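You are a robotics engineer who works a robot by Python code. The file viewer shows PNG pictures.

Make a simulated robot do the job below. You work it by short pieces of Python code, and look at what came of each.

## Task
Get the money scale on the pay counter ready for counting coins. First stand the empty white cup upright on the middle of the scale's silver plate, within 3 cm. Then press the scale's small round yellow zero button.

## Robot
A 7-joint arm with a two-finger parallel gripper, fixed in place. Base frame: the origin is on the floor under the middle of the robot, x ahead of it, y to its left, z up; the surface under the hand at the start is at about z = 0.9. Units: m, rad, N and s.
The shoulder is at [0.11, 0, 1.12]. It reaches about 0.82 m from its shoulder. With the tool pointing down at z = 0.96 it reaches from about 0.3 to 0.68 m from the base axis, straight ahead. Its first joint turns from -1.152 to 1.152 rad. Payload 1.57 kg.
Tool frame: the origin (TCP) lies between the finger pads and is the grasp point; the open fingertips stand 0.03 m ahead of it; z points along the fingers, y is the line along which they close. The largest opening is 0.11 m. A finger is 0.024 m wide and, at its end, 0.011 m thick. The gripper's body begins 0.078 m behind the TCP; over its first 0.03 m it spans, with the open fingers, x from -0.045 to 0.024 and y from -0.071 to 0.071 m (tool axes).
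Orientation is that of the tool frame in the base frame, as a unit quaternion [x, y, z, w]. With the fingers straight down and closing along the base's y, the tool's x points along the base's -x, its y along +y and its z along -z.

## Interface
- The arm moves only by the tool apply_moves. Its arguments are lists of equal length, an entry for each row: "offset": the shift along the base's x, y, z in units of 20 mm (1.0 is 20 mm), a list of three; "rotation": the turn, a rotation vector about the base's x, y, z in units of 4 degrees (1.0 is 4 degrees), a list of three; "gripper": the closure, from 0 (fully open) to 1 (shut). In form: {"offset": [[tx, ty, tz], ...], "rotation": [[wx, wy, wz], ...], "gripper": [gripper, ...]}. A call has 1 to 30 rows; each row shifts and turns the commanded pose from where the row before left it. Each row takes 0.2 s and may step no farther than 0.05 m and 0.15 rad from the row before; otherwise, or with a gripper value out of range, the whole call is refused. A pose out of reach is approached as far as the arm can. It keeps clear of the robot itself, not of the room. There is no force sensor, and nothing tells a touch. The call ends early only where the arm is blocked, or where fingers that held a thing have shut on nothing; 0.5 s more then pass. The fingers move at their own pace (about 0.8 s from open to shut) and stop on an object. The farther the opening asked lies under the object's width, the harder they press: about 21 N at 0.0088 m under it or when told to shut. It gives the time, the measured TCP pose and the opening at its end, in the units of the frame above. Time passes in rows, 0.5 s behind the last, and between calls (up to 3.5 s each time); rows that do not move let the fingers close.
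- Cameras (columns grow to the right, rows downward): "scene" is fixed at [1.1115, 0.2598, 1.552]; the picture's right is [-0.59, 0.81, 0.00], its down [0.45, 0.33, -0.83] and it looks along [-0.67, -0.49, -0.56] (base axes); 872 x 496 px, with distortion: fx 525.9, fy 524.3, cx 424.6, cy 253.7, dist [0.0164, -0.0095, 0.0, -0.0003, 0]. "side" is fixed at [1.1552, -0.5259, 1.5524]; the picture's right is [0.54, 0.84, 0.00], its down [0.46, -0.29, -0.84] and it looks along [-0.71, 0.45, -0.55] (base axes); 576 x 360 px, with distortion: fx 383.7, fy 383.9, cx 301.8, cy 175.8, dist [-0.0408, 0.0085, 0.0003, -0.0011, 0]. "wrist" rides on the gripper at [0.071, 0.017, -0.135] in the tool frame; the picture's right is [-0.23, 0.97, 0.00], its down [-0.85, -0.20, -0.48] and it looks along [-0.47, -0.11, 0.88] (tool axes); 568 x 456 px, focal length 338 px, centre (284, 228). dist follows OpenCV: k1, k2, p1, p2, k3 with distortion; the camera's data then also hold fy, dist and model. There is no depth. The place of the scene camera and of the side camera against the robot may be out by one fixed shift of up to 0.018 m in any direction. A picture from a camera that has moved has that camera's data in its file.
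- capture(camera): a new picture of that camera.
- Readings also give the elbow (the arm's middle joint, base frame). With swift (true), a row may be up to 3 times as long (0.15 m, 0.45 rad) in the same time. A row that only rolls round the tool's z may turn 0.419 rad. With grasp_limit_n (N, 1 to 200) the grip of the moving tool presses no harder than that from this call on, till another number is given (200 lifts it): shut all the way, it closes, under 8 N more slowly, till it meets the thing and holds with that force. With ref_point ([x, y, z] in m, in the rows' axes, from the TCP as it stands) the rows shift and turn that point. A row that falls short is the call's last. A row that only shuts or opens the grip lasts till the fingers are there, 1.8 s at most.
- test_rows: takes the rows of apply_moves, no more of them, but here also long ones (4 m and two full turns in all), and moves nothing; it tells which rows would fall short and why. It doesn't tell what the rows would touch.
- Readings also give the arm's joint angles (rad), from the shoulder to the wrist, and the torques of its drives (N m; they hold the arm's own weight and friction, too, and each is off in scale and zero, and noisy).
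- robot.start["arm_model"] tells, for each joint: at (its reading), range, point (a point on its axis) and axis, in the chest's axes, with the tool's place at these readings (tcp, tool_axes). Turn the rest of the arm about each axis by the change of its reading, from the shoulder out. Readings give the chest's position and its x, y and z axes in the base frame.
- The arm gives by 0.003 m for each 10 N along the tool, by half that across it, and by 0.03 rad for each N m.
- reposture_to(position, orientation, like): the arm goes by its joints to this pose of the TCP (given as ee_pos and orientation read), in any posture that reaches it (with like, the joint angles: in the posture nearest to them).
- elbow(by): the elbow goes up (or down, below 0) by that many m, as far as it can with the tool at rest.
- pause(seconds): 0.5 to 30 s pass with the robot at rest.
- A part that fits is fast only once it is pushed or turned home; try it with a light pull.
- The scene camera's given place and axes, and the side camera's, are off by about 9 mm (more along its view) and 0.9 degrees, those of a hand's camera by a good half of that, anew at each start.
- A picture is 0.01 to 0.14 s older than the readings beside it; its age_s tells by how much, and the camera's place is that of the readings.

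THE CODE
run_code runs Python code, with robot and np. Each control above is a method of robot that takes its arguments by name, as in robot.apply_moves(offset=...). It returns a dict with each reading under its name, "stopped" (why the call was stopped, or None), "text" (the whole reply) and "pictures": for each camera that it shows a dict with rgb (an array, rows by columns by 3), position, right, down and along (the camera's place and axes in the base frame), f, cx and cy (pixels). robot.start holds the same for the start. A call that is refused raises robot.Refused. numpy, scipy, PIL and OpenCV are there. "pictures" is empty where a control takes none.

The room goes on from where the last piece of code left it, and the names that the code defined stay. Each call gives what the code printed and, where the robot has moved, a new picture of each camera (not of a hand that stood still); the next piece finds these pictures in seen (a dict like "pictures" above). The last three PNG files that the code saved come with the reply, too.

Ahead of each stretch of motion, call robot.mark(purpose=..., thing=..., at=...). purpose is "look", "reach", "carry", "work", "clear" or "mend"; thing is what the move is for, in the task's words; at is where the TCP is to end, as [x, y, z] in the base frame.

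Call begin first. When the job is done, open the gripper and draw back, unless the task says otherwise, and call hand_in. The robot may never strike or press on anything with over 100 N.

Request:
begin()

```text
The code runs in /workdir/runs/start0.
time: 0.0
ee_pos: [0.2798, -0.3227, 1.2307]
orientation: [0.0, 1.0, 0.0, 0.0]
width: 0.1099
joint angles: [0.836, 0.288, -0.182, 1.262, 0.051, 1.595, -1.009]
joint torques: [-0.14, -6.99, -0.58, -4.23, -0.63, 0.0, 0.05]
elbow: [0.1858, -0.0926, 1.4354]
chest position: [0.1095, -0.0003, 1.1195]
chest axes: [[1.0, -0.0002, 0.0], [0.0002, 1.0, 0.0], [0.0, 0.0, 1.0]]
at 0 s; pictures: scene, wrist, side
```

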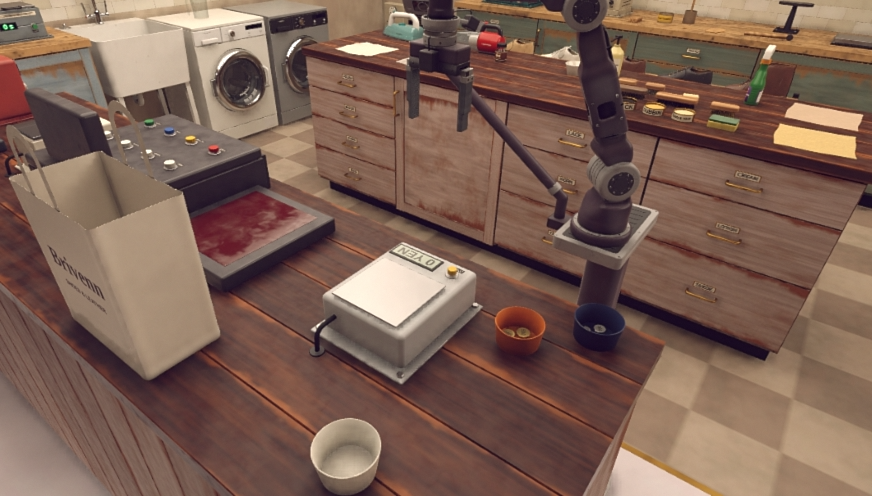

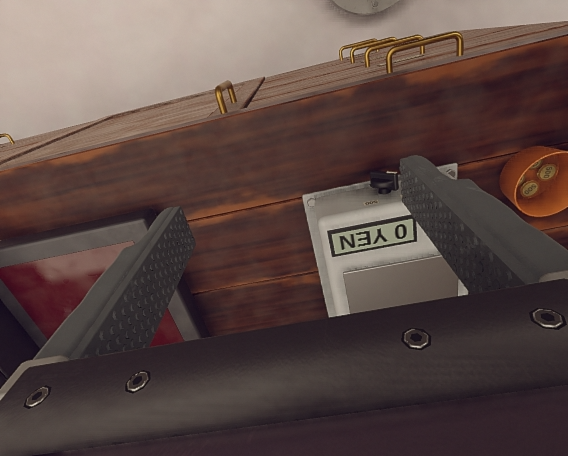

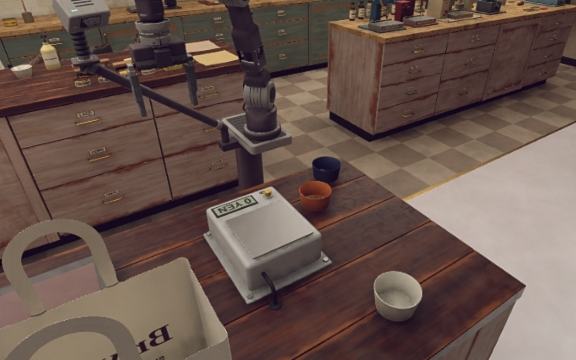

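```python
import numpy as np, cv2
from PIL import Image
S=robot.start
print({k:v for k,v in S.items() if k not in('pictures',)})
P=S['pictures']
for k,p in P.items():
    print(k,{a:b for a,b in p.items() if a!='rgb'})
def crop(p,box,s,name):
    im=Image.fromarray(p['rgb']).crop(box); im=im.resize((im.width*s,im.height*s),Image.BICUBIC); im.save(name)
crop(P['scene'],(290,220,510,400),5,'a.png')
crop(P['side'],(190,170,350,320),6,'b.png')
crop(P['scene'],(290,400,410,496),8,'c.png')
```

```text
{'stopped': None, 'text': 'time: 0.0\nee_pos: [0.2798, -0.3227, 1.2307]\norientation: [0.0, 1.0, 0.0, 0.0]\nwidth: 0.1099\njoint angles: [0.836, 0.288, -0.182, 1.262, 0.051, 1.595, -1.009]\njoint torques: [-0.14, -6.99, -0.58, -4.23, -0.63, 0.0, 0.05]\nelbow: [0.1858, -0.0926, 1.4354]\nchest position: [0.1095, -0.0003, 1.1195]\nchest axes: [[1.0, -0.0002, 0.0], [0.0002, 1.0, 0.0], [0.0, 0.0, 1.0]]', 'time': 0.0, 'ee_pos': [0.2798, -0.3227, 1.2307], 'orientation': [0.0, 1.0, 0.0, 0.0], 'width': 0.1099, 'joint angles': [0.836, 0.288, -0.182, 1.262, 0.051, 1.595, -1.009], 'joint torques': [-0.14, -6.99, -0.58, -4.23, -0.63, 0.0, 0.05], 'elbow': [0.1858, -0.0926, 1.4354], 'chest position': [0.1095, -0.0003, 1.1195], 'chest axes': [[1.0, -0.0002, 0.0], [0.0002, 1.0, 0.0], [0.0, 0.0, 1.0]], 'arm_model': {'at': [0.83671, 0.28833, -0.18099, 1.2617, 0.05131, 1.59593, -1.00897], 'range': [[-1.11701, 1.11701], [-1.46608, 2.05949], [-2.56563, 2.56563], [0.03491, 2.56563], [-2.86234, 2.86234], [-2.00713, 2.00713], [-3.00197, 3.00197]], 'point': [[0.0, 0.0, -0.114], [0.0, 0.0, 0.0], [0.0192, -0.0213, 0.0968], [0.0775, -0.0931, 0.315], [0.1198, -0.1578, 0.3438], [0.1688, -0.3226, 0.348], [0.1688, -0.3226, 0.284]], 'axis': [[0.0, 0.0, -1.0], [0.7425, 0.6699, 0.0], [0.1905, -0.2112, 0.9587], [0.846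, 0.5308, -0.0512], [0.5324, -0.8461, 0.0252], [0.8464, 0.5326, 0.0001], [0.0001, 0.0, -1.0]], 'slides': [False, False, False, False, False, False, False], 'tcp': [0.1688, -0.3227, 0.111], 'tool_axes': [[-1.0, 0.0002, -0.0001], [0.0002, 1.0, 0.0], [0.0001, 0.0, -1.0]]}}
scene {'position': array([1.1115, 0.2598, 1.552 ]), 'right': array([-0.5893,  0.8079,  0.    ]), 'down': array([ 0.4543,  0.3314, -0.8269]), 'along': array([-0.6681, -0.4873, -0.5624]), 'f': 525.9, 'cx': 424.6, 'cy': 253.7, 'fy': 524.3, 'dist': array([ 0.0164, -0.0095,  0.    , -0.0003,  0.    ]), 'model': 'radial', 'age_s': 0.088}
wrist {'position': array([ 0.2061, -0.3065,  1.3657]), 'right': array([2.272e-01, 9.739e-01, 2.000e-04]), 'down': array([ 0.8546, -0.1995,  0.4795]), 'along': array([ 0.4671, -0.1088, -0.8775]), 'f': 337.7, 'cx': 284.0, 'cy': 228.0, 'age_s': 0.098}
side {'position': array([ 1.1552, -0.5259,  1.5524]), 'right': array([0.5365, 0.8439, 0.    ]), 'down': array([ 0.4626, -0.2941, -0.8364]), 'along': array([-0.7058,  0.4487, -0.5481]), 'f': 383.7, 'cx': 301.8, 'cy': 175.8, 'fy': 383.9, 'dist': array([-0.0408,  0.0085,  0.0003, -0.0011,  0.    ]), 'model': 'radial', 'age_s': 0.083}
at 0 s; pictures: a.png, b.png, c.png
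```

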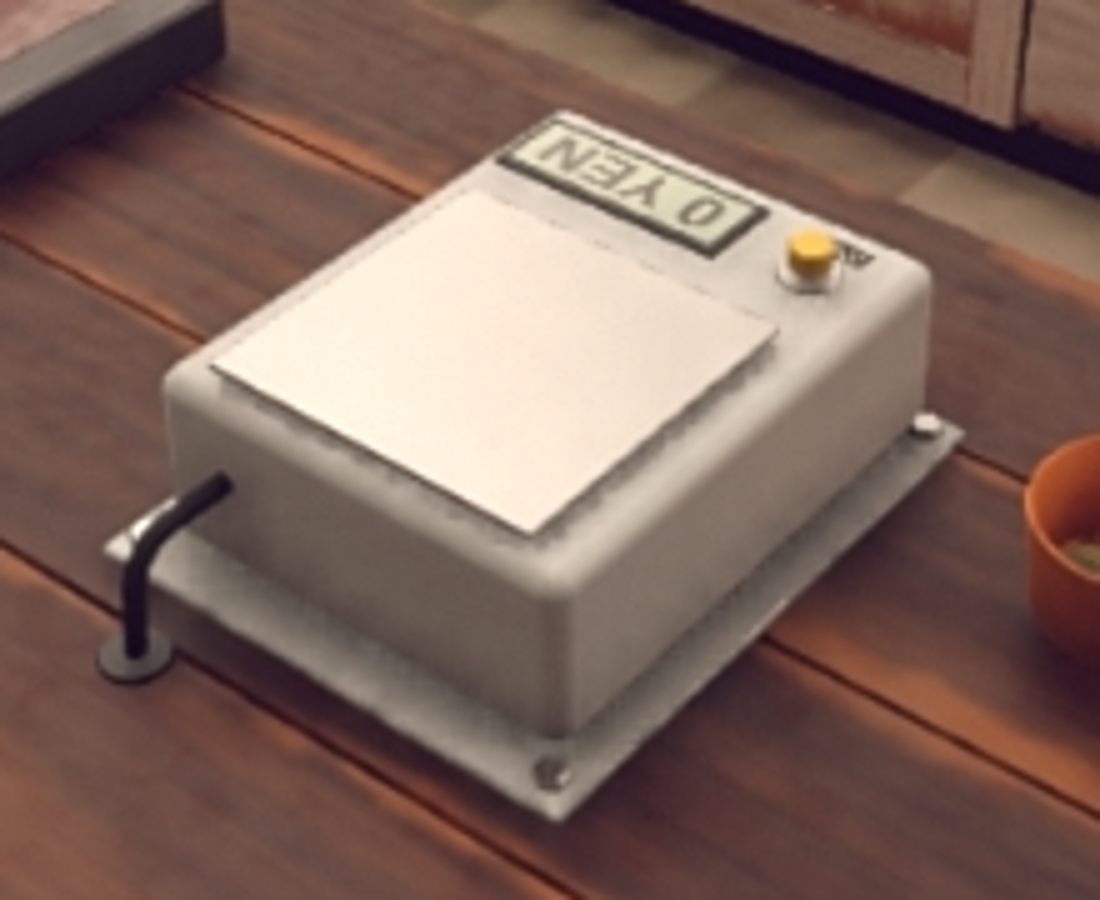

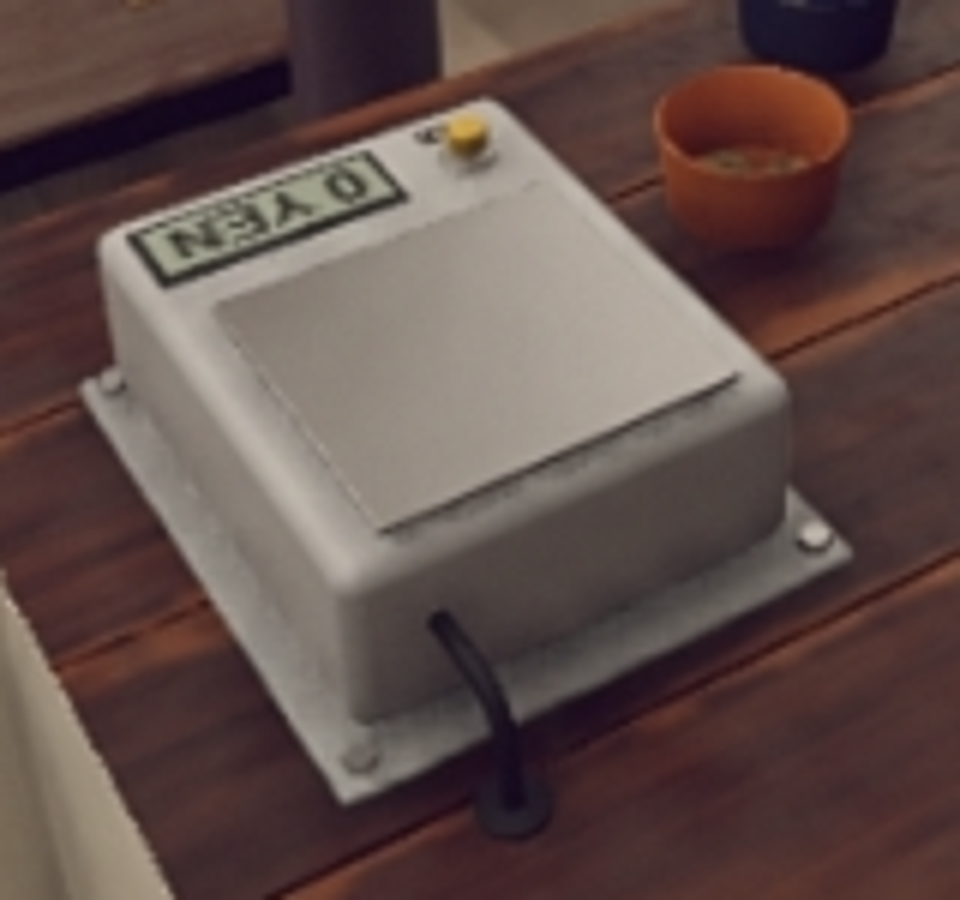

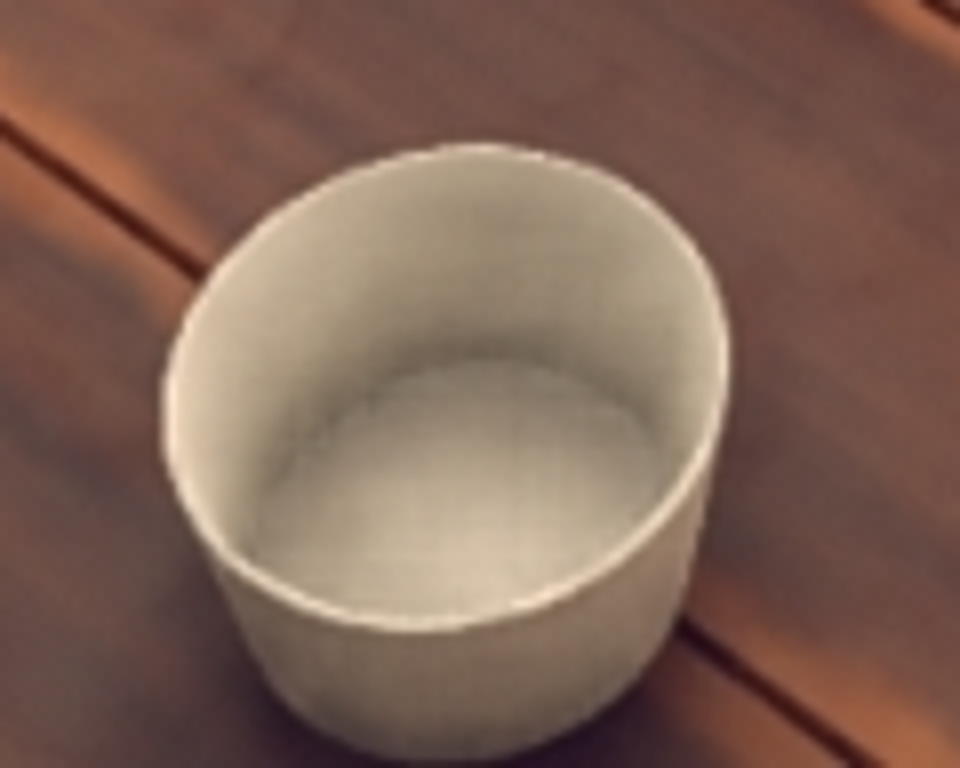

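```python
def Rm(p): return np.array([p['right'],p['down'],p['along']])
def K(p): return np.array([[p['f'],0,p['cx']],[0,p.get('fy',p['f']),p['cy']],[0,0,1.]])
def ray(p,uv):
    x=cv2.undistortPoints(np.array([[uv]],float),K(p),np.array(p.get('dist',np.zeros(5)),float))[0,0]
    d=Rm(p).T@np.array([x[0],x[1],1]); return np.array(p['position']),d/np.linalg.norm(d)
def proj(p,X):
    X=np.atleast_2d(X); c=(X-p['position'])@Rm(p).T
    return cv2.projectPoints(c,np.zeros(3),np.zeros(3),K(p),np.array(p.get('dist',np.zeros(5)),float))[0][:,0]
def tri(*obs):
    A=np.zeros((3,3));b=np.zeros(3);rs=[ray(p,uv) for p,uv in obs]
    for o,d in rs:
        M=np.eye(3)-np.outer(d,d);A+=M;b+=M@o
    X=np.linalg.solve(A,b)
    return X,[np.linalg.norm(np.cross(X-o,d)) for o,d in rs]
def onz(p,uv,z):
    o,d=ray(p,uv);return o+d*(z-o[2])/d[2]
a=lambda u,v:(290+u/5-.5,220+v/5-.5)
b=lambda u,v:(190+u/6-.5,170+v/6-.5)
pts={'btn':(a(812,245),b(467,128)),'pl_near_left(+y,-x)':(a(779,332),b(537,180)),'pl(+y,+x)':(a(530,533),b(742,373)),'pl(-y,+x)':(a(209,365),b(381,530)),'pl(-y,-x)':(a(472,188),b(212,303)),
'base++':(a(556,820),b(853,552)),'base+-':(a(104,548),b(343,803)),'screw++':(a(551,770),b(815,535)),'cable':(a(135,655),b(513,805)),'disp1':(a(714,257),b(410,199)),'disp2':(a(497,160),b(163,289)),'disp3':(a(771,210),b(371,148)),'disp4':(a(556,117),b(125,235))}
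np.set_printoptions(precision=4,suppress=True)
for k,(u,v) in pts.items(): print(k,tri((P['scene'],u),(P['side'],v)))
crop(P['side'],(360,255,440,335),10,'a.png')
crop(P['wrist'],(284,130,568,330),4,'b.png')
crop(P['scene'],(380,0,500,150),6,'c.png')
```

```text
btn (array([ 0.4332, -0.17  ,  0.9777]), [np.float64(0.0037796893514155994), np.float64(0.003779689351415467)])
pl_near_left(+y,-x) (array([ 0.4723, -0.1575,  0.9682]), [np.float64(0.005117145226447509), np.float64(0.00511714522644743)])
pl(+y,+x) (array([ 0.6213, -0.1554,  0.9755]), [np.float64(0.0016001790809136883), np.float64(0.00160017908091347)])
pl(-y,+x) (array([ 0.6177, -0.3041,  0.9723]), [np.float64(0.0007782478542043873), np.float64(0.0007782478542045024)])
pl(-y,-x) (array([ 0.4714, -0.3046,  0.9691]), [np.float64(0.002716766441442843), np.float64(0.0027167664414427016)])
base++ (array([ 0.6528, -0.1223,  0.8903]), [np.float64(0.0018381771155736748), np.float64(0.0018381771155739218)])
base+- (array([ 0.6477, -0.3414,  0.8858]), [np.float64(0.0006085414747941441), np.float64(0.0006085414747940848)])
screw++ (array([ 0.6417, -0.1332,  0.8966]), [np.float64(0.0013694320530327482), np.float64(0.0013694320530327202)])
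cable (array([ 0.6806, -0.2914,  0.8861]), [np.float64(0.0006480839215272006), np.float64(0.0006480839215271299)])
disp1 (array([ 0.4469, -0.2055,  0.9639]), [np.float64(0.00292640525006577), np.float64(0.0029264052500658074)])
disp2 (array([ 0.4439, -0.3151,  0.9625]), [np.float64(0.002045249501919677), np.float64(0.0020452495019197426)])
disp3 (array([ 0.4093, -0.2047,  0.9659]), [np.float64(0.00383163160678059), np.float64(0.0038316316067805297)])
disp4 (array([ 0.4047, -0.3156,  0.9632]), [np.float64(0.002764178159170212), np.float64(0.0027641781591700816)])
at 0 s; pictures: a.png, b.png, c.png
```

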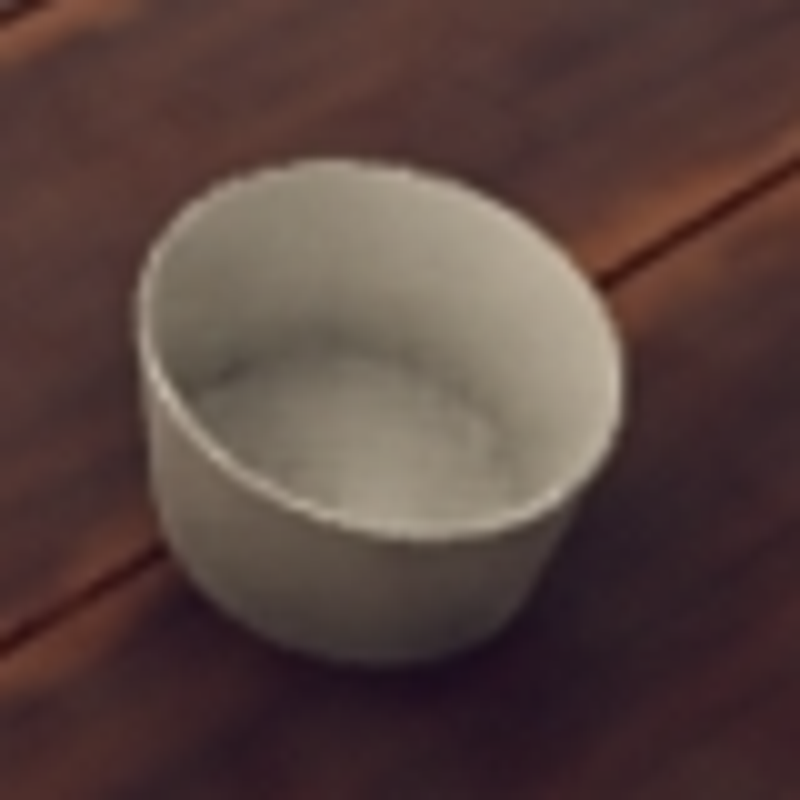

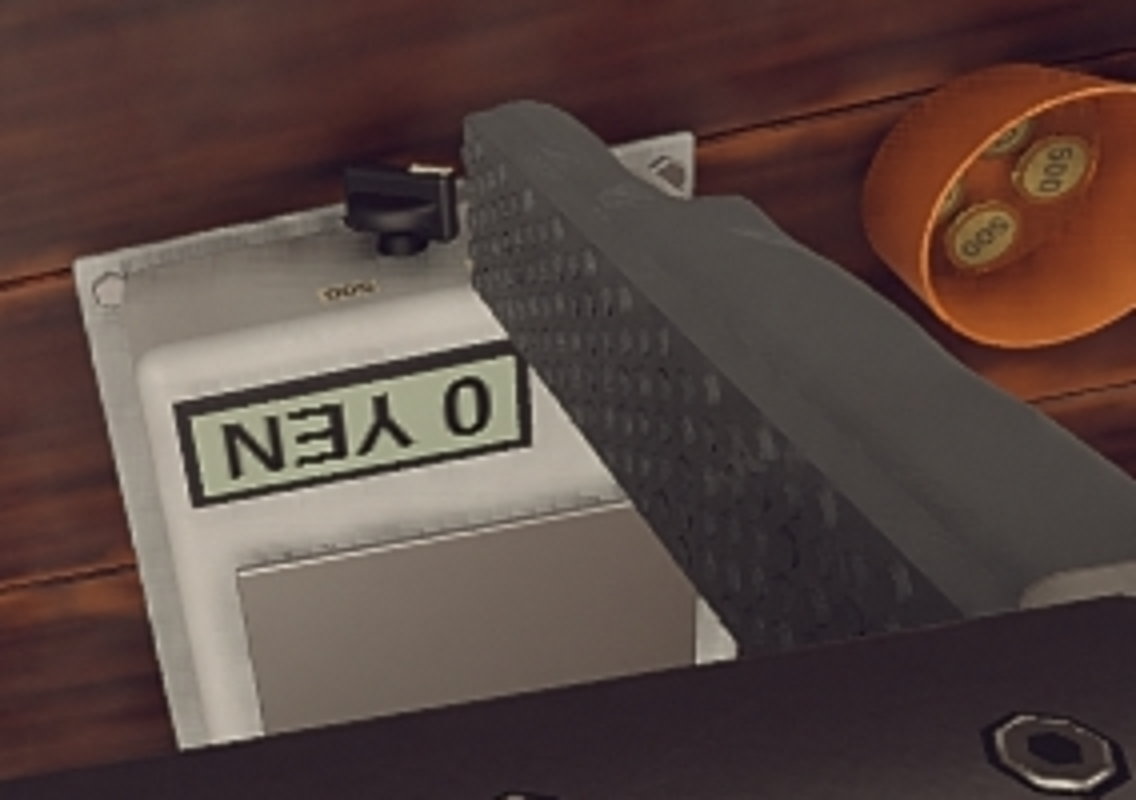

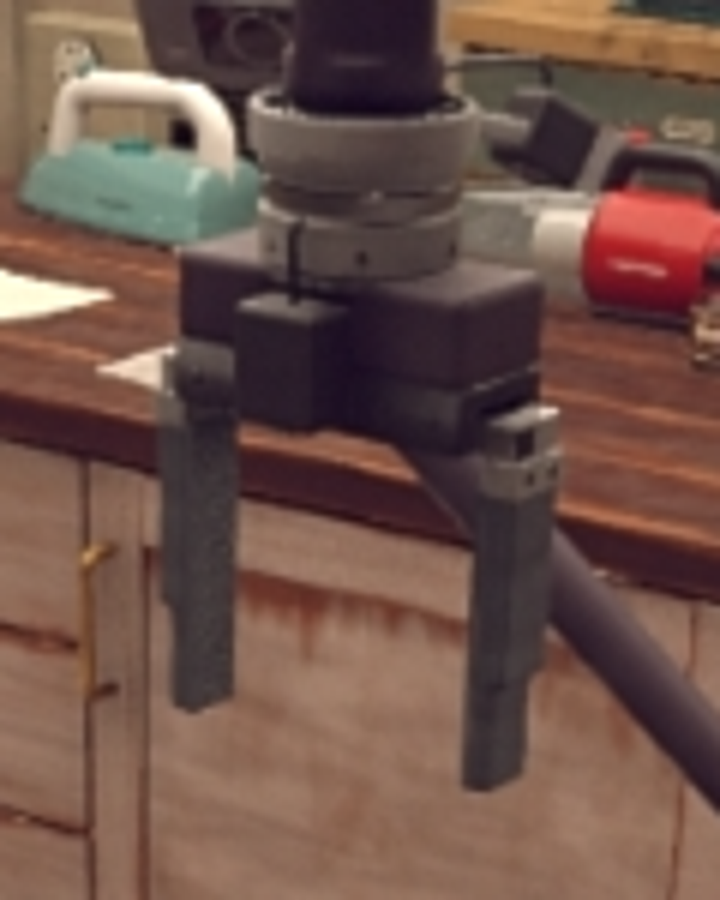

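```python
from scipy.optimize import least_squares
from scipy.spatial.transform import Rotation as Rot
c=lambda u,v:(290+u/8-.5,400+v/8-.5)
d=lambda u,v:(360+u/10-.5,255+v/10-.5)
rim_sc=[c(*x) for x in [(478,143),(600,168),(690,245),(731,355),(700,470),(620,560),(520,614),(420,634),(310,612),(210,545),(162,420),(200,295),(270,215),(370,162)]]
rim_si=[d(*x) for x in [(335,158),(450,178),(560,245),(625,370),(590,470),(520,525),(430,540),(320,520),(220,465),(155,385),(138,310),(175,220),(250,172)]]
def fitc(p,uvs,z):
    X=np.array([onz(p,u,z) for u in uvs])[:,:2]
    r=least_squares(lambda q:np.linalg.norm(X-q[:2],axis=1)-q[2],[*X.mean(0),.04]);return r.x,np.std(r.fun)
for z in (.93,.94,.95,.96): print(z,fitc(P['scene'],rim_sc,z),fitc(P['side'],rim_si,z))
def overlay(p,Xs,box,s,name):
    im=Image.fromarray(p['rgb']).crop(box); im=np.array(im.resize((im.width*s,im.height*s),Image.BICUBIC))
    for uv in proj(p,np.array(Xs)):
        cv2.circle(im,(int((uv[0]-box[0]+.5)*s),int((uv[1]-box[1]+.5)*s)),2,(0,255,0),-1)
    Image.fromarray(im).save(name)
def tips(pos,q,w):
    R=Rot.from_quat(q).as_matrix()
    return [np.array(pos)+R@np.array([x,s*(w/2+t),.03]) for x in(-.012,.012) for s in(-1,1) for t in (0,.011)]
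T=tips(S['ee_pos'],S['orientation'],S['width'])
overlay(P['scene'],T,(390,60,490,150),9,'a.png')
overlay(P['side'],T,(120,50,220,140),9,'b.png')
overlay(P['wrist'],T,(0,0,568,456),2,'c.png')
```

```text
0.93 (array([ 0.8145, -0.0903,  0.0479]), np.float64(0.00031135844103534656)) (array([ 0.8149, -0.0766,  0.0494]), np.float64(0.00036048400768120414))
0.94 (array([ 0.8192, -0.0847,  0.0471]), np.float64(0.00030635267831772775)) (array([ 0.8204, -0.0838,  0.0486]), np.float64(0.00035469216951152297))
0.95 (array([ 0.824 , -0.079 ,  0.0463]), np.float64(0.00030134691560010737)) (array([ 0.8259, -0.091 ,  0.0478]), np.float64(0.0003489003313418125))
0.96 (array([ 0.8288, -0.0734,  0.0456]), np.float64(0.00029634115288250346)) (array([ 0.8313, -0.0982,  0.047 ]), np.float64(0.00034310849317212327))
at 0 s; pictures: a.png, b.png, c.png
```

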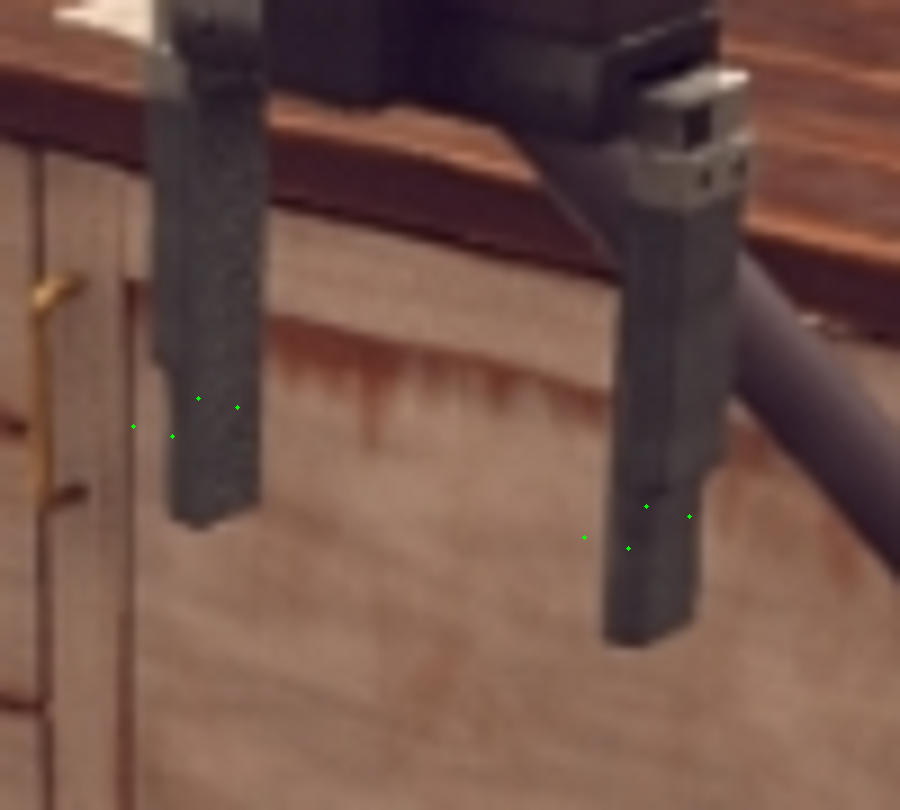

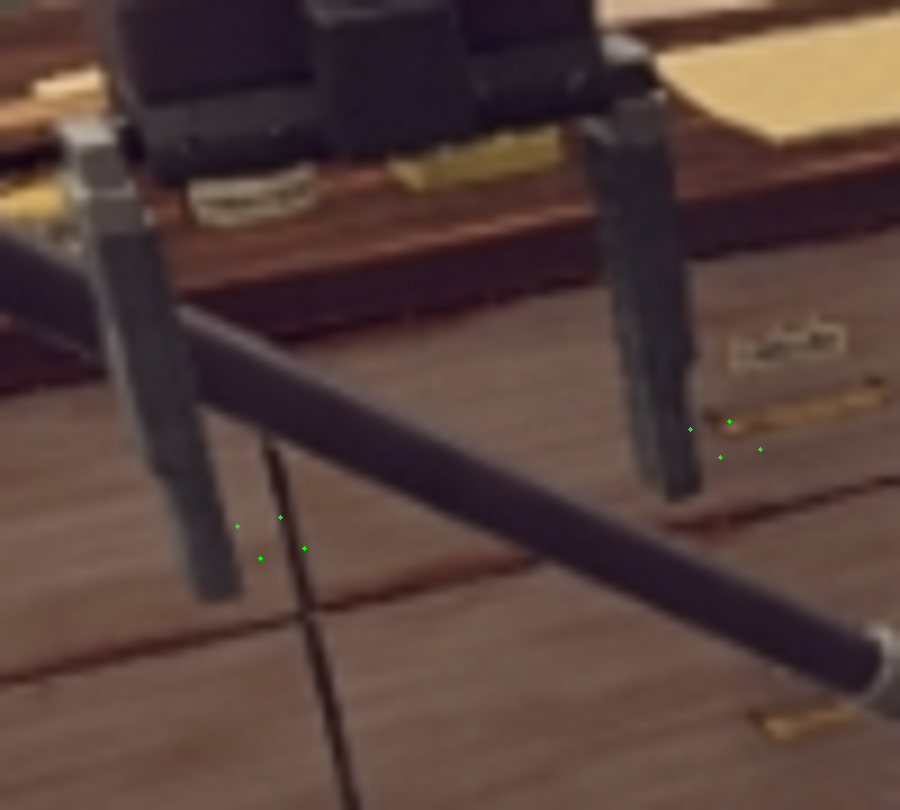

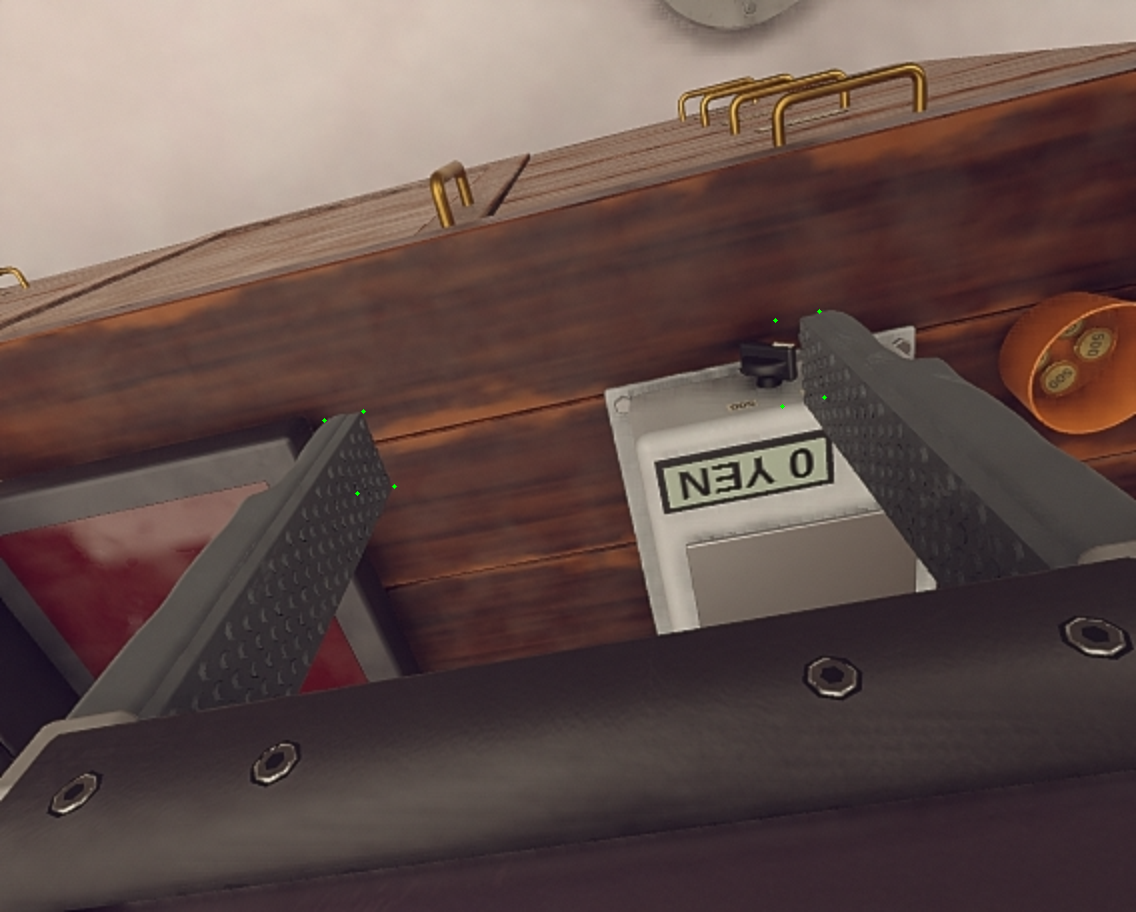

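```python
crop(P['scene'],(460,130,720,400),4,'a.png')
crop(P['side'],(200,60,400,230),6,'b.png')
crop(P['wrist'],(130,130,470,330),4,'c.png')
```

```text
at 0 s; pictures: a.png, b.png, c.png
```

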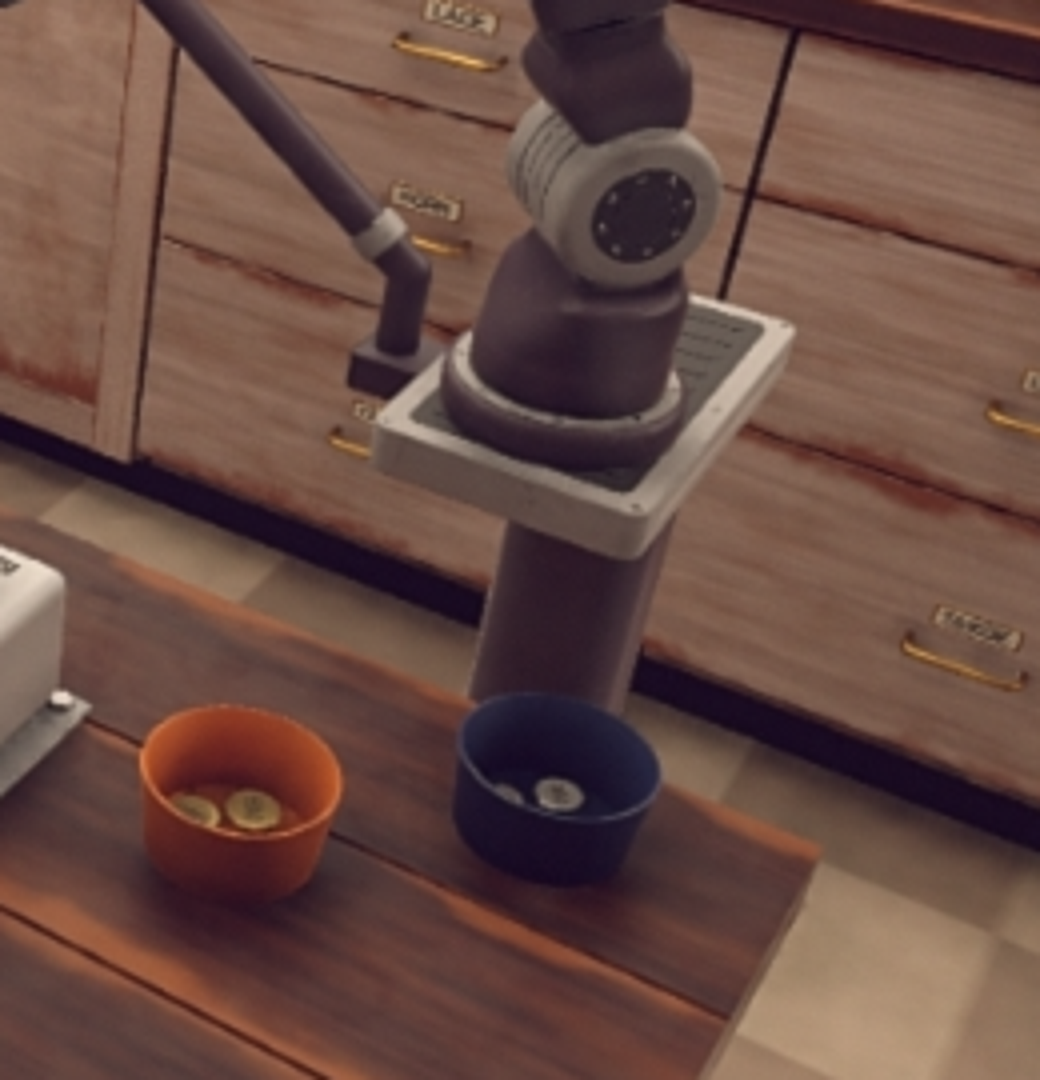

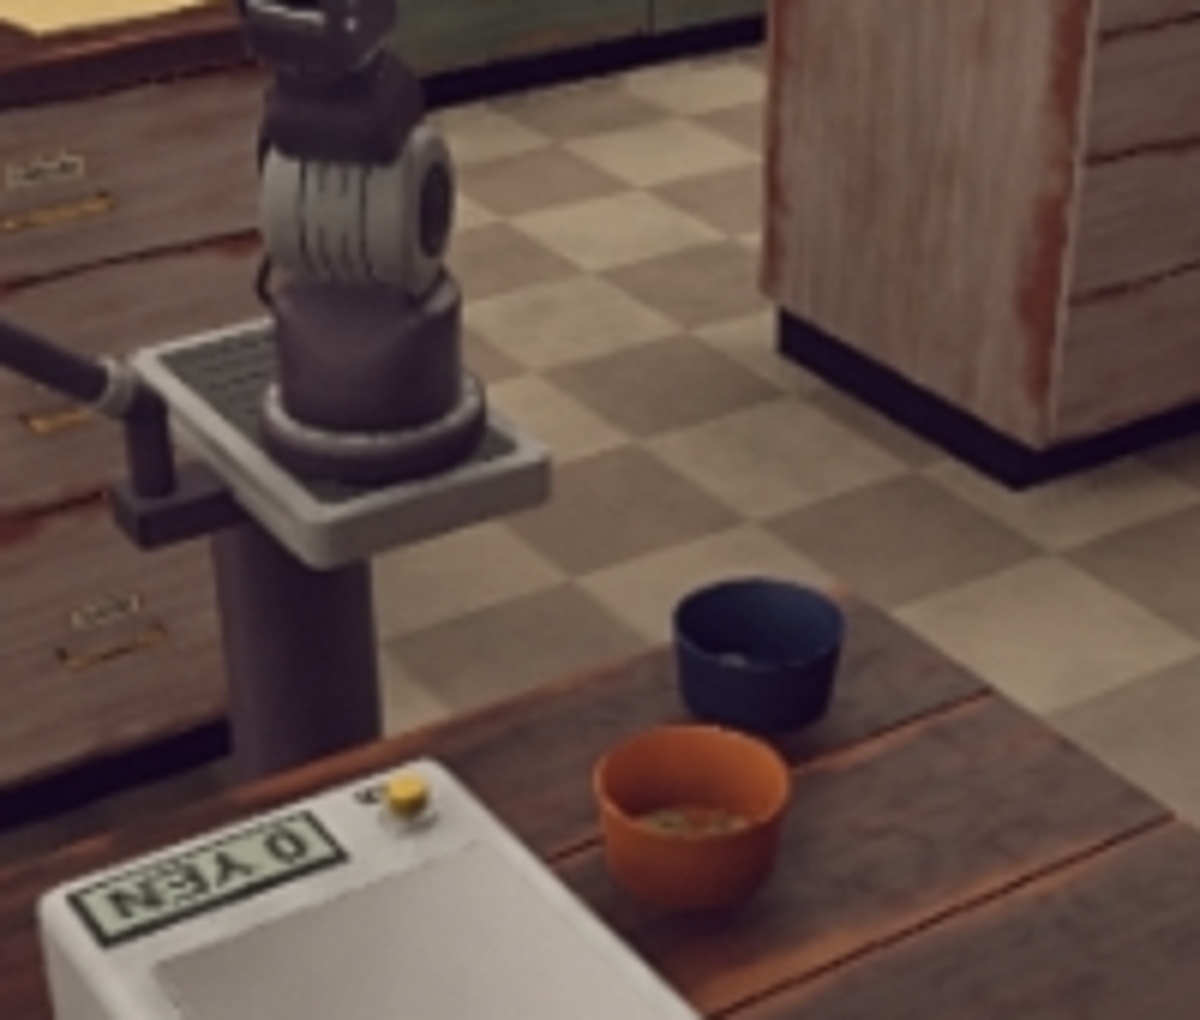

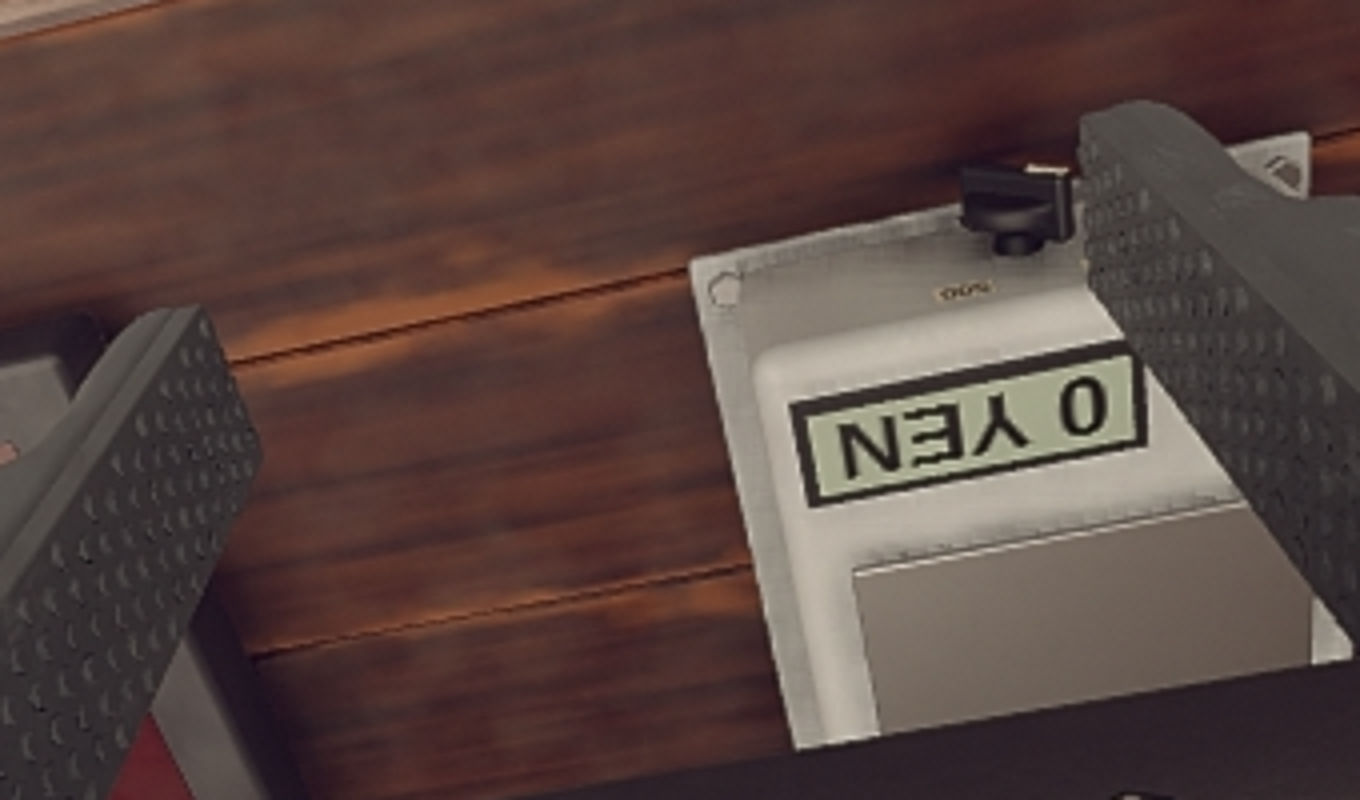

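```python
def mk(x0,y0,s): return lambda u,v:(x0+u/s-.5,y0+v/s-.5)
e=mk(460,130,4);f_=mk(200,60,6);g=mk(130,130,4);h1=mk(390,60,9);h2=mk(120,50,9)
views={'scene':('scene',P['scene']),'side':('side',P['side']),'w0':('wrist',P['wrist'])}
obs={}
names={'btn':'btn','pl_near_left(+y,-x)':'pl-+','pl(+y,+x)':'pl++','pl(-y,+x)':'pl+-','pl(-y,-x)':'pl--'}
for k,(u,v) in pts.items(): obs[names.get(k,k)]={'scene':u,'side':v}
obs['pl--']['w0']=g(853,572);obs['disp1']['w0']=g(1148,443);obs['disp2']['w0']=g(809,508);obs['disp4']['w0']=g(789,403)
obs['base--']={'side':b(79,385),'w0':g(689,259)}
obs['base-+']={'scene':a(965,433),'w0':g(1310,131)}
obs['screw--']={'side':b(112,380),'w0':g(725,290)}
obs['screw-+']={'scene':a(926,423),'w0':g(1283,177)}
obs['tcorner']={'scene':e(822,850),'side':f_(840,580)}
obs['tseam1']={'scene':e(731,1020),'side':f_(993,689)}
obs['ped+-']={'scene':e(388,421),'side':f_(318,517)}
obs['ped++']={'scene':e(636,508),'side':f_(535,450)}
# finger observations: view, pose, (sx,sy,outer), uv
pose0=(np.array(S['ee_pos']),Rot.from_quat(S['orientation']).as_matrix(),S['width'])
fing=[('scene',pose0,(-1,-1,0),h1(200,530)),('scene',pose0,(1,-1,0),h1(260,503)),('scene',pose0,(-1,-1,1),h1(170,519)),
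('scene',pose0,(-1,1,0),h1(603,640)),('scene',pose0,(-1,1,1),h1(643,649)),('scene',pose0,(1,1,1),h1(695,620)),
('side',pose0,(-1,-1,1),h2(200,604)),('side',pose0,(-1,-1,0),h2(242,597)),('side',pose0,(-1,1,0),h2(668,502)),('side',pose0,(-1,1,1),h2(702,493)),
('w0',pose0,(1,-1,0),g(200,305)),('w0',pose0,(-1,-1,0),g(263,452)),('w0',pose0,(1,1,0),g(1080,117)),('w0',pose0,(-1,1,0),g(1087,282))]
rims=[('scene',rim_sc),('side',rim_si)]
def corr(p,dl):
    q=dict(p);R=Rm(p);U,_,Vt=np.linalg.svd(R);R=U@Vt
    q['position']=np.array(p['position'])+R.T@dl[:3]
    R2=Rot.from_rotvec(dl[3:6]).as_matrix()@R
    q['right'],q['down'],q['along']=R2;return q
def cam(kind,p,x):
    i={'scene':0,'side':6,'wrist':12}[kind];q=corr(p,x[i:i+6])
    if kind!='wrist': q['position']=q['position']+x[18:21]
    return q
groups=[['pl++','pl+-','pl-+','pl--'],['base++','base+-','base-+','base--'],['disp1','disp2','disp3','disp4'],['screw++','screw--','screw-+'],['tcorner','tseam1']]
def BA():
    global X,xs,CUP,C,res
    keys=list(obs)
    X0=[tri(*[(views[v][1],uv) for v,uv in obs[k].items()])[0] for k in keys]
    x0=np.r_[np.zeros(21),.001,.03,.011,.009,.82,-.084,.95,.047,np.ravel(X0)]
    def F(x):
        C={v:cam(k,p,x) for v,(k,p) in views.items()}
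        X=dict(zip(keys,x[29:].reshape(-1,3)));r=[]
        for k in keys:
            for v,uv in obs[k].items(): r+=list((proj(C[v],X[k])[0]-uv)/.6)
        for v,(p,R,w),(sx,sy,o),uv in fing:
            r+=list((proj(C[v],p+R@np.array([sx*x[23],sy*(w/2+x[21]+o*x[24]),x[22]]))[0]-uv)/(2.5 if v[0]=='w' else .9))
        for v,uvs in rims:
            r+=[(np.linalg.norm(onz(C[v],uv,x[27])[:2]-x[25:27])-x[28])/.001 for uv in uvs]
        for gp in groups:
            z=np.array([X[k][2] for k in gp]);r+=list((z-z.mean())/.0005)
        r+=[(X['tcorner'][2]-X['base++'][2]+.003)/.002,(X['cable'][2]-X['base++'][2])/.002,(X['ped+-'][1]+X['ped++'][1])/.003,(X['ped+-'][0]-X['ped++'][0])/.002,(X['ped+-'][2]-X['ped++'][2])/.002]
        for i in(0,6): r+=list(x[i:i+3]/[.005,.005,.009])+list(x[i+3:i+6]/.01)
        r+=list(x[12:15]/[.003,.003,.005])+list(x[15:18]/.006)+list(x[18:21]/.009)
        r+=list((x[21:25]-[0,.03,.012,.011])/[.002,.001,.001,.002])
        return np.array(r)
    res=least_squares(F,x0,x_scale=.01,loss='soft_l1',f_scale=1.5);xs=res.x
    sd=np.sqrt(np.diag(np.linalg.inv(res.jac.T@res.jac)))
    X=dict(zip(keys,xs[29:].reshape(-1,3)));CUP=xs[25:29];C={v:cam(k,p,xs) for v,(k,p) in views.items()}
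    print('rms',np.sqrt(np.mean(res.fun**2)),'max',abs(res.fun).max());print(xs[:21].reshape(-1,3),xs[21:25]);print('cup',CUP,sd[25:29])
    for k,s in zip(keys,sd[29:].reshape(-1,3)): print(k,X[k],s)
BA()
```

```text
rms 0.44450933013008326 max 2.544236475792228
[[-0.0004 -0.0015 -0.0229]
 [-0.0065  0.0003  0.0194]
 [-0.      0.0004  0.0034]
 [-0.0034 -0.0094 -0.0073]
 [-0.0014 -0.0001  0.0083]
 [-0.0005  0.0043  0.0025]
 [ 0.0049  0.0042  0.0094]] [0.0007 0.0299 0.0114 0.0102]
cup [ 0.8274 -0.0754  0.9514  0.0483] [0.0032 0.003  0.0027 0.0003]
btn [ 0.4467 -0.161   0.9998] [0.0024 0.0016 0.0025]
pl-+ [ 0.4869 -0.148   0.9916] [0.0026 0.002  0.0021]
pl++ [ 0.6307 -0.1474  0.9919] [0.0025 0.0022 0.0021]
pl+- [ 0.6304 -0.2956  0.9918] [0.0024 0.002  0.0021]
pl-- [ 0.4871 -0.295   0.9919] [0.0018 0.0013 0.002 ]
base++ [ 0.6603 -0.1133  0.9045] [0.0026 0.0024 0.0024]
base+- [ 0.659  -0.332   0.9046] [0.0025 0.0022 0.0024]
screw++ [ 0.6496 -0.1243  0.9117] [0.0025 0.0023 0.0024]
cable [ 0.691  -0.2824  0.9038] [0.0027 0.0023 0.0027]
disp1 [ 0.4615 -0.196   0.9874] [0.0018 0.0014 0.002 ]
disp2 [ 0.4615 -0.305   0.9875] [0.0017 0.0012 0.002 ]
disp3 [ 0.4228 -0.1956  0.9876] [0.0021 0.0015 0.002 ]
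disp4 [ 0.4215 -0.305   0.9875] [0.0015 0.0011 0.002 ]
base-- [ 0.4018 -0.3294  0.9045] [0.0018 0.0014 0.0024]
base-+ [ 0.4031 -0.1111  0.9046] [0.002  0.0017 0.0024]
screw-- [ 0.4137 -0.3187  0.9116] [0.0018 0.0014 0.0024]
screw-+ [ 0.4149 -0.123   0.9117] [0.0019 0.0017 0.0024]
tcorner [0.2774 0.2087 0.8997] [0.0041 0.0029 0.0032]
tseam1 [0.4092 0.2085 0.8996] [0.0036 0.003  0.0032]
ped+- [ 0.1788 -0.0684  0.9799] [0.0037 0.0015 0.0029]
ped++ [0.1783 0.0674 0.98  ] [0.0039 0.0019 0.003 ]
at 0 s; pictures: none, as the robot has not moved
```

```python
from scipy.spatial.transform import Slerp
from scipy.interpolate import CubicSpline
print('bag',onz(C['scene'],(150,379),.9),onz(C['scene'],(220,335),.9))
bot_sc=[c(*x) for x in [(280,680),(340,735),(440,763),(540,742),(620,690)]]
print('bottom r',[np.linalg.norm(onz(C['scene'],u,.9)[:2]-CUP[:2]) for u in bot_sc])
R0=Rot.from_quat([0,1,0,0])
def ori(tilt,yaw): return Rot.from_euler('z',yaw,degrees=True)*Rot.from_euler('y',-tilt,degrees=True)*R0
cmd={'p':np.array(S['ee_pos']),'R':Rot.from_quat(S['orientation']),'g':0.}
def bez(ctrl,t):
    q=np.array(ctrl,float)
    while len(q)>1:q=q[:-1]*(1-t)+q[1:]*t
    return q[0]
def prof(n,ramp=.3):
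    t=(np.arange(n)+.5)/n;v=np.sin(np.pi/2*np.clip(np.minimum(t,1-t)/ramp,0,1));return np.cumsum(v)/v.sum()
def seg(st,ctrl,R,n,g=None,rwin=(0,1),gwin=(0,1),ramp=.3):
    ts=np.linspace(0,1,400);B=np.array([bez([st['p']]+list(ctrl),t) for t in ts]);L=np.r_[0,np.cumsum(np.linalg.norm(np.diff(B,axis=0),axis=1))]
    sl=Slerp([0,1],Rot.concatenate([st['R'],R]));g=st['g'] if g is None else g;out=[]
    for s in prof(n,ramp):
        w=lambda win:float(np.clip((s-win[0])/(win[1]-win[0]),0,1))
        out.append({'p':np.array([np.interp(s*L[-1],L,B[:,i]) for i in range(3)]),'R':sl(w(rwin)),'g':st['g']+(g-st['g'])*w(gwin)})
    return out
def rows(st,ps):
    o=[];r=[];gg=[]
    for q in ps:
        o.append(((q['p']-st['p'])/.02).tolist());r.append(((q['R']*st['R'].inv()).as_rotvec(degrees=True)/4).tolist());gg.append(float(np.clip(q['g'],0,1)));st=q
    return dict(offset=o,rotation=r,gripper=gg)
def go(ps,**kw):
    global cmd,last
    last=robot.apply_moves(**rows(cmd,ps),**kw);cmd=dict(ps[-1]);print(last['text'],'\nstopped',last['stopped'],'cmd',cmd['p'],cmd['R'].as_quat());return last
Rg=ori(45,-6);zt=Rg.as_matrix()[:,2];print(zt)
G=np.array([CUP[0],CUP[1],.945]);pre=G-.09*zt
p1=seg(cmd,[cmd['p']+[.15,.12,0],pre-.12*zt,pre],Rg,17,rwin=(0,.9))
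rw=rows(cmd,p1);print(np.linalg.norm(rw['offset'],axis=1)*.02)
Rp=ori(45,-24)
PL=np.array([.559,-.2215,1.037])
tail=[{'p':G,'R':Rg,'g':0},{'p':G+[-.01,0,.06],'R':Rg,'g':0},{'p':G+[-.06,-.02,.13],'R':Rg,'g':0},{'p':PL+[0,0,.04],'R':Rp,'g':0},{'p':PL,'R':Rp,'g':0},{'p':PL-.1*Rp.as_matrix()[:,2],'R':Rp,'g':0},{'p':np.array([.447,-.161,1.08]),'R':ori(0,-24),'g':0},{'p':np.array([.447,-.161,1.025]),'R':ori(0,-24),'g':0}]
print(robot.test_rows(**rows(cmd,p1+tail))['text'])
```

```text
bag [ 0.9048 -0.4557  0.9   ] [ 0.7688 -0.4557  0.9   ]
bottom r [np.float64(0.038113941533755046), np.float64(0.03861614386301356), np.float64(0.039394546311533225), np.float64(0.0392209544032235), np.float64(0.039192798070456385)]
[ 0.7032 -0.0739 -0.7071]
[0.007  0.0203 0.0317 0.0401 0.0448 0.0455 0.0455 0.0455 0.0455 0.0455
 0.0455 0.0455 0.0448 0.0401 0.0317 0.0203 0.007 ]
every row is in reach
at 0 s; pictures: scene, wrist, side
```

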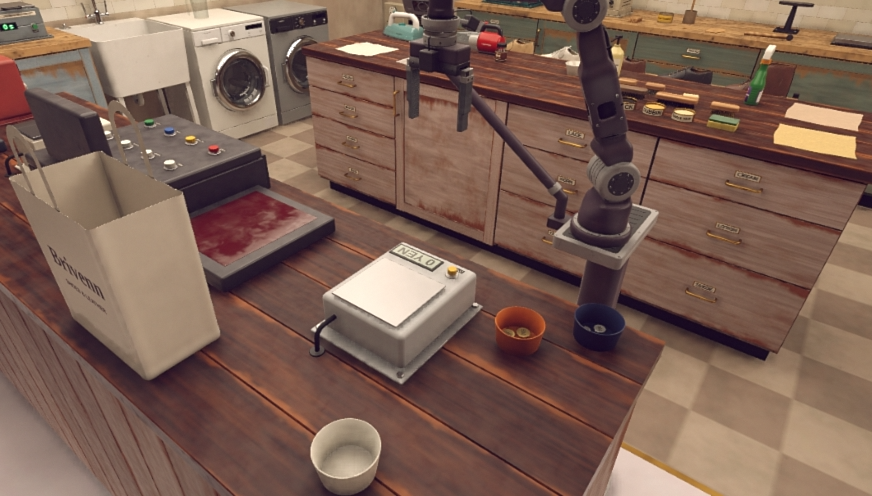

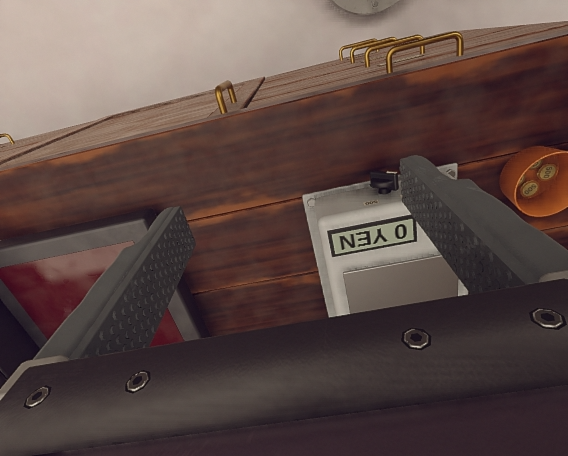

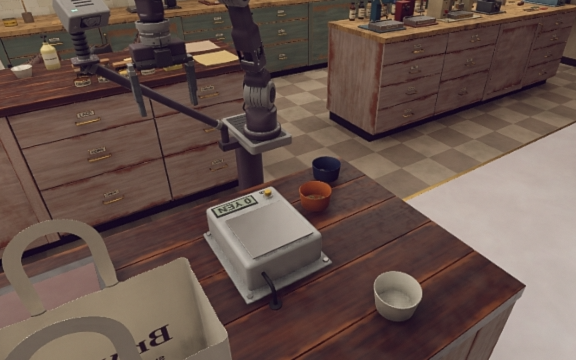

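```python
robot.mark(purpose="reach",thing="empty white cup",at=G.tolist())
r1=go(p1)
```

```text
time: 4.0
ee_pos: [0.7646, -0.0656, 1.0098]
orientation: [0.049, 0.922, -0.019, 0.384]
width: 0.1099
joint angles: [-0.056, 0.913, -0.122, 1.33, 0.077, 0.12, 0.054]
joint torques: [-0.54, -11.99, -1.5, -4.61, -0.58, -0.81, 0.08]
elbow: [0.3972, 0.0106, 1.3051]
joints allow a turn about the tool's z of: [3.665, -5.585]
chest position: [0.1095, -0.0003, 1.1195]
chest axes: [[1.0, 0.0, 0.0], [0.0, 1.0, 0.0], [0.0, 0.0, 1.0]] 
stopped None cmd [ 0.7641 -0.0688  1.0086] [ 0.0484  0.9226 -0.02    0.3822]
at 4 s; pictures: scene, wrist, side
```

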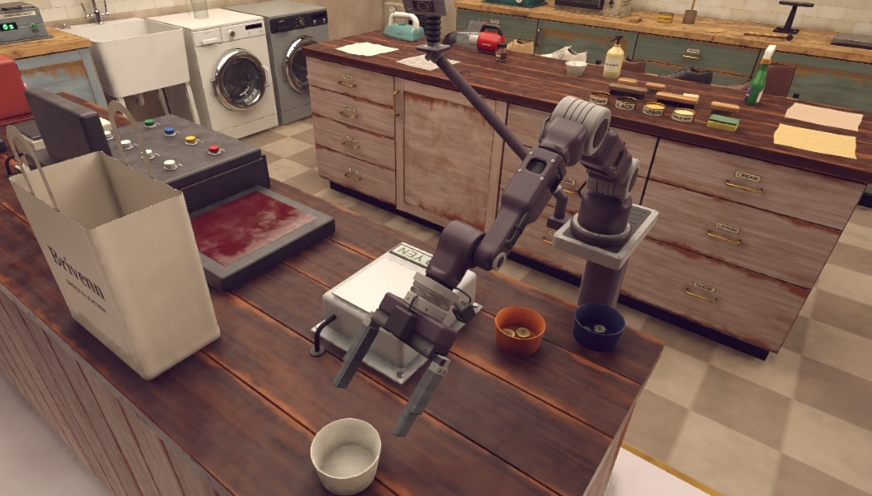

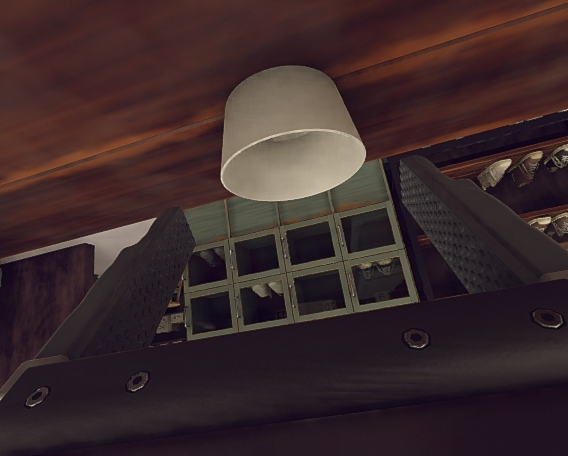

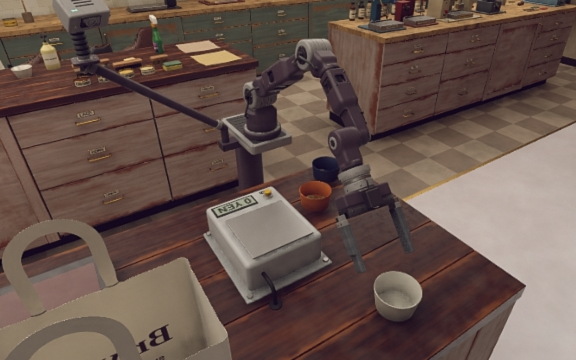

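```python
P1=dict(seen)
rr=robot.capture(camera='wrist');print(rr['text']);print({k:v for k,v in P1['wrist'].items() if k!='rgb'})
def circ(cx,cy,z,r,n=36): return [[cx+r*np.cos(t),cy+r*np.sin(t),z] for t in np.linspace(0,2*np.pi,n,endpoint=False)]
T=tips(r1['ee_pos'],r1['orientation'],r1['width'])
overlay(cam('scene',P1['scene'],xs),T,(320,350,430,450),9,'a.png')
overlay(cam('side',P1['side'],xs),T,(340,220,430,290),11,'b.png')
overlay(cam('wrist',P1['wrist'],xs),circ(*CUP)+circ(*CUP[:2],.9,.039),(200,50,390,220),6,'c.png')
```

```text
taken
{'position': array([ 0.6204, -0.037 ,  1.0534]), 'right': array([0.2624, 0.951 , 0.1641]), 'down': array([ 0.2431, -0.2296,  0.9424]), 'along': array([ 0.9339, -0.2074, -0.2914]), 'f': 337.7, 'cx': 284.0, 'cy': 228.0, 'age_s': 0.081}
at 4 s; pictures: a.png, b.png, c.png
```

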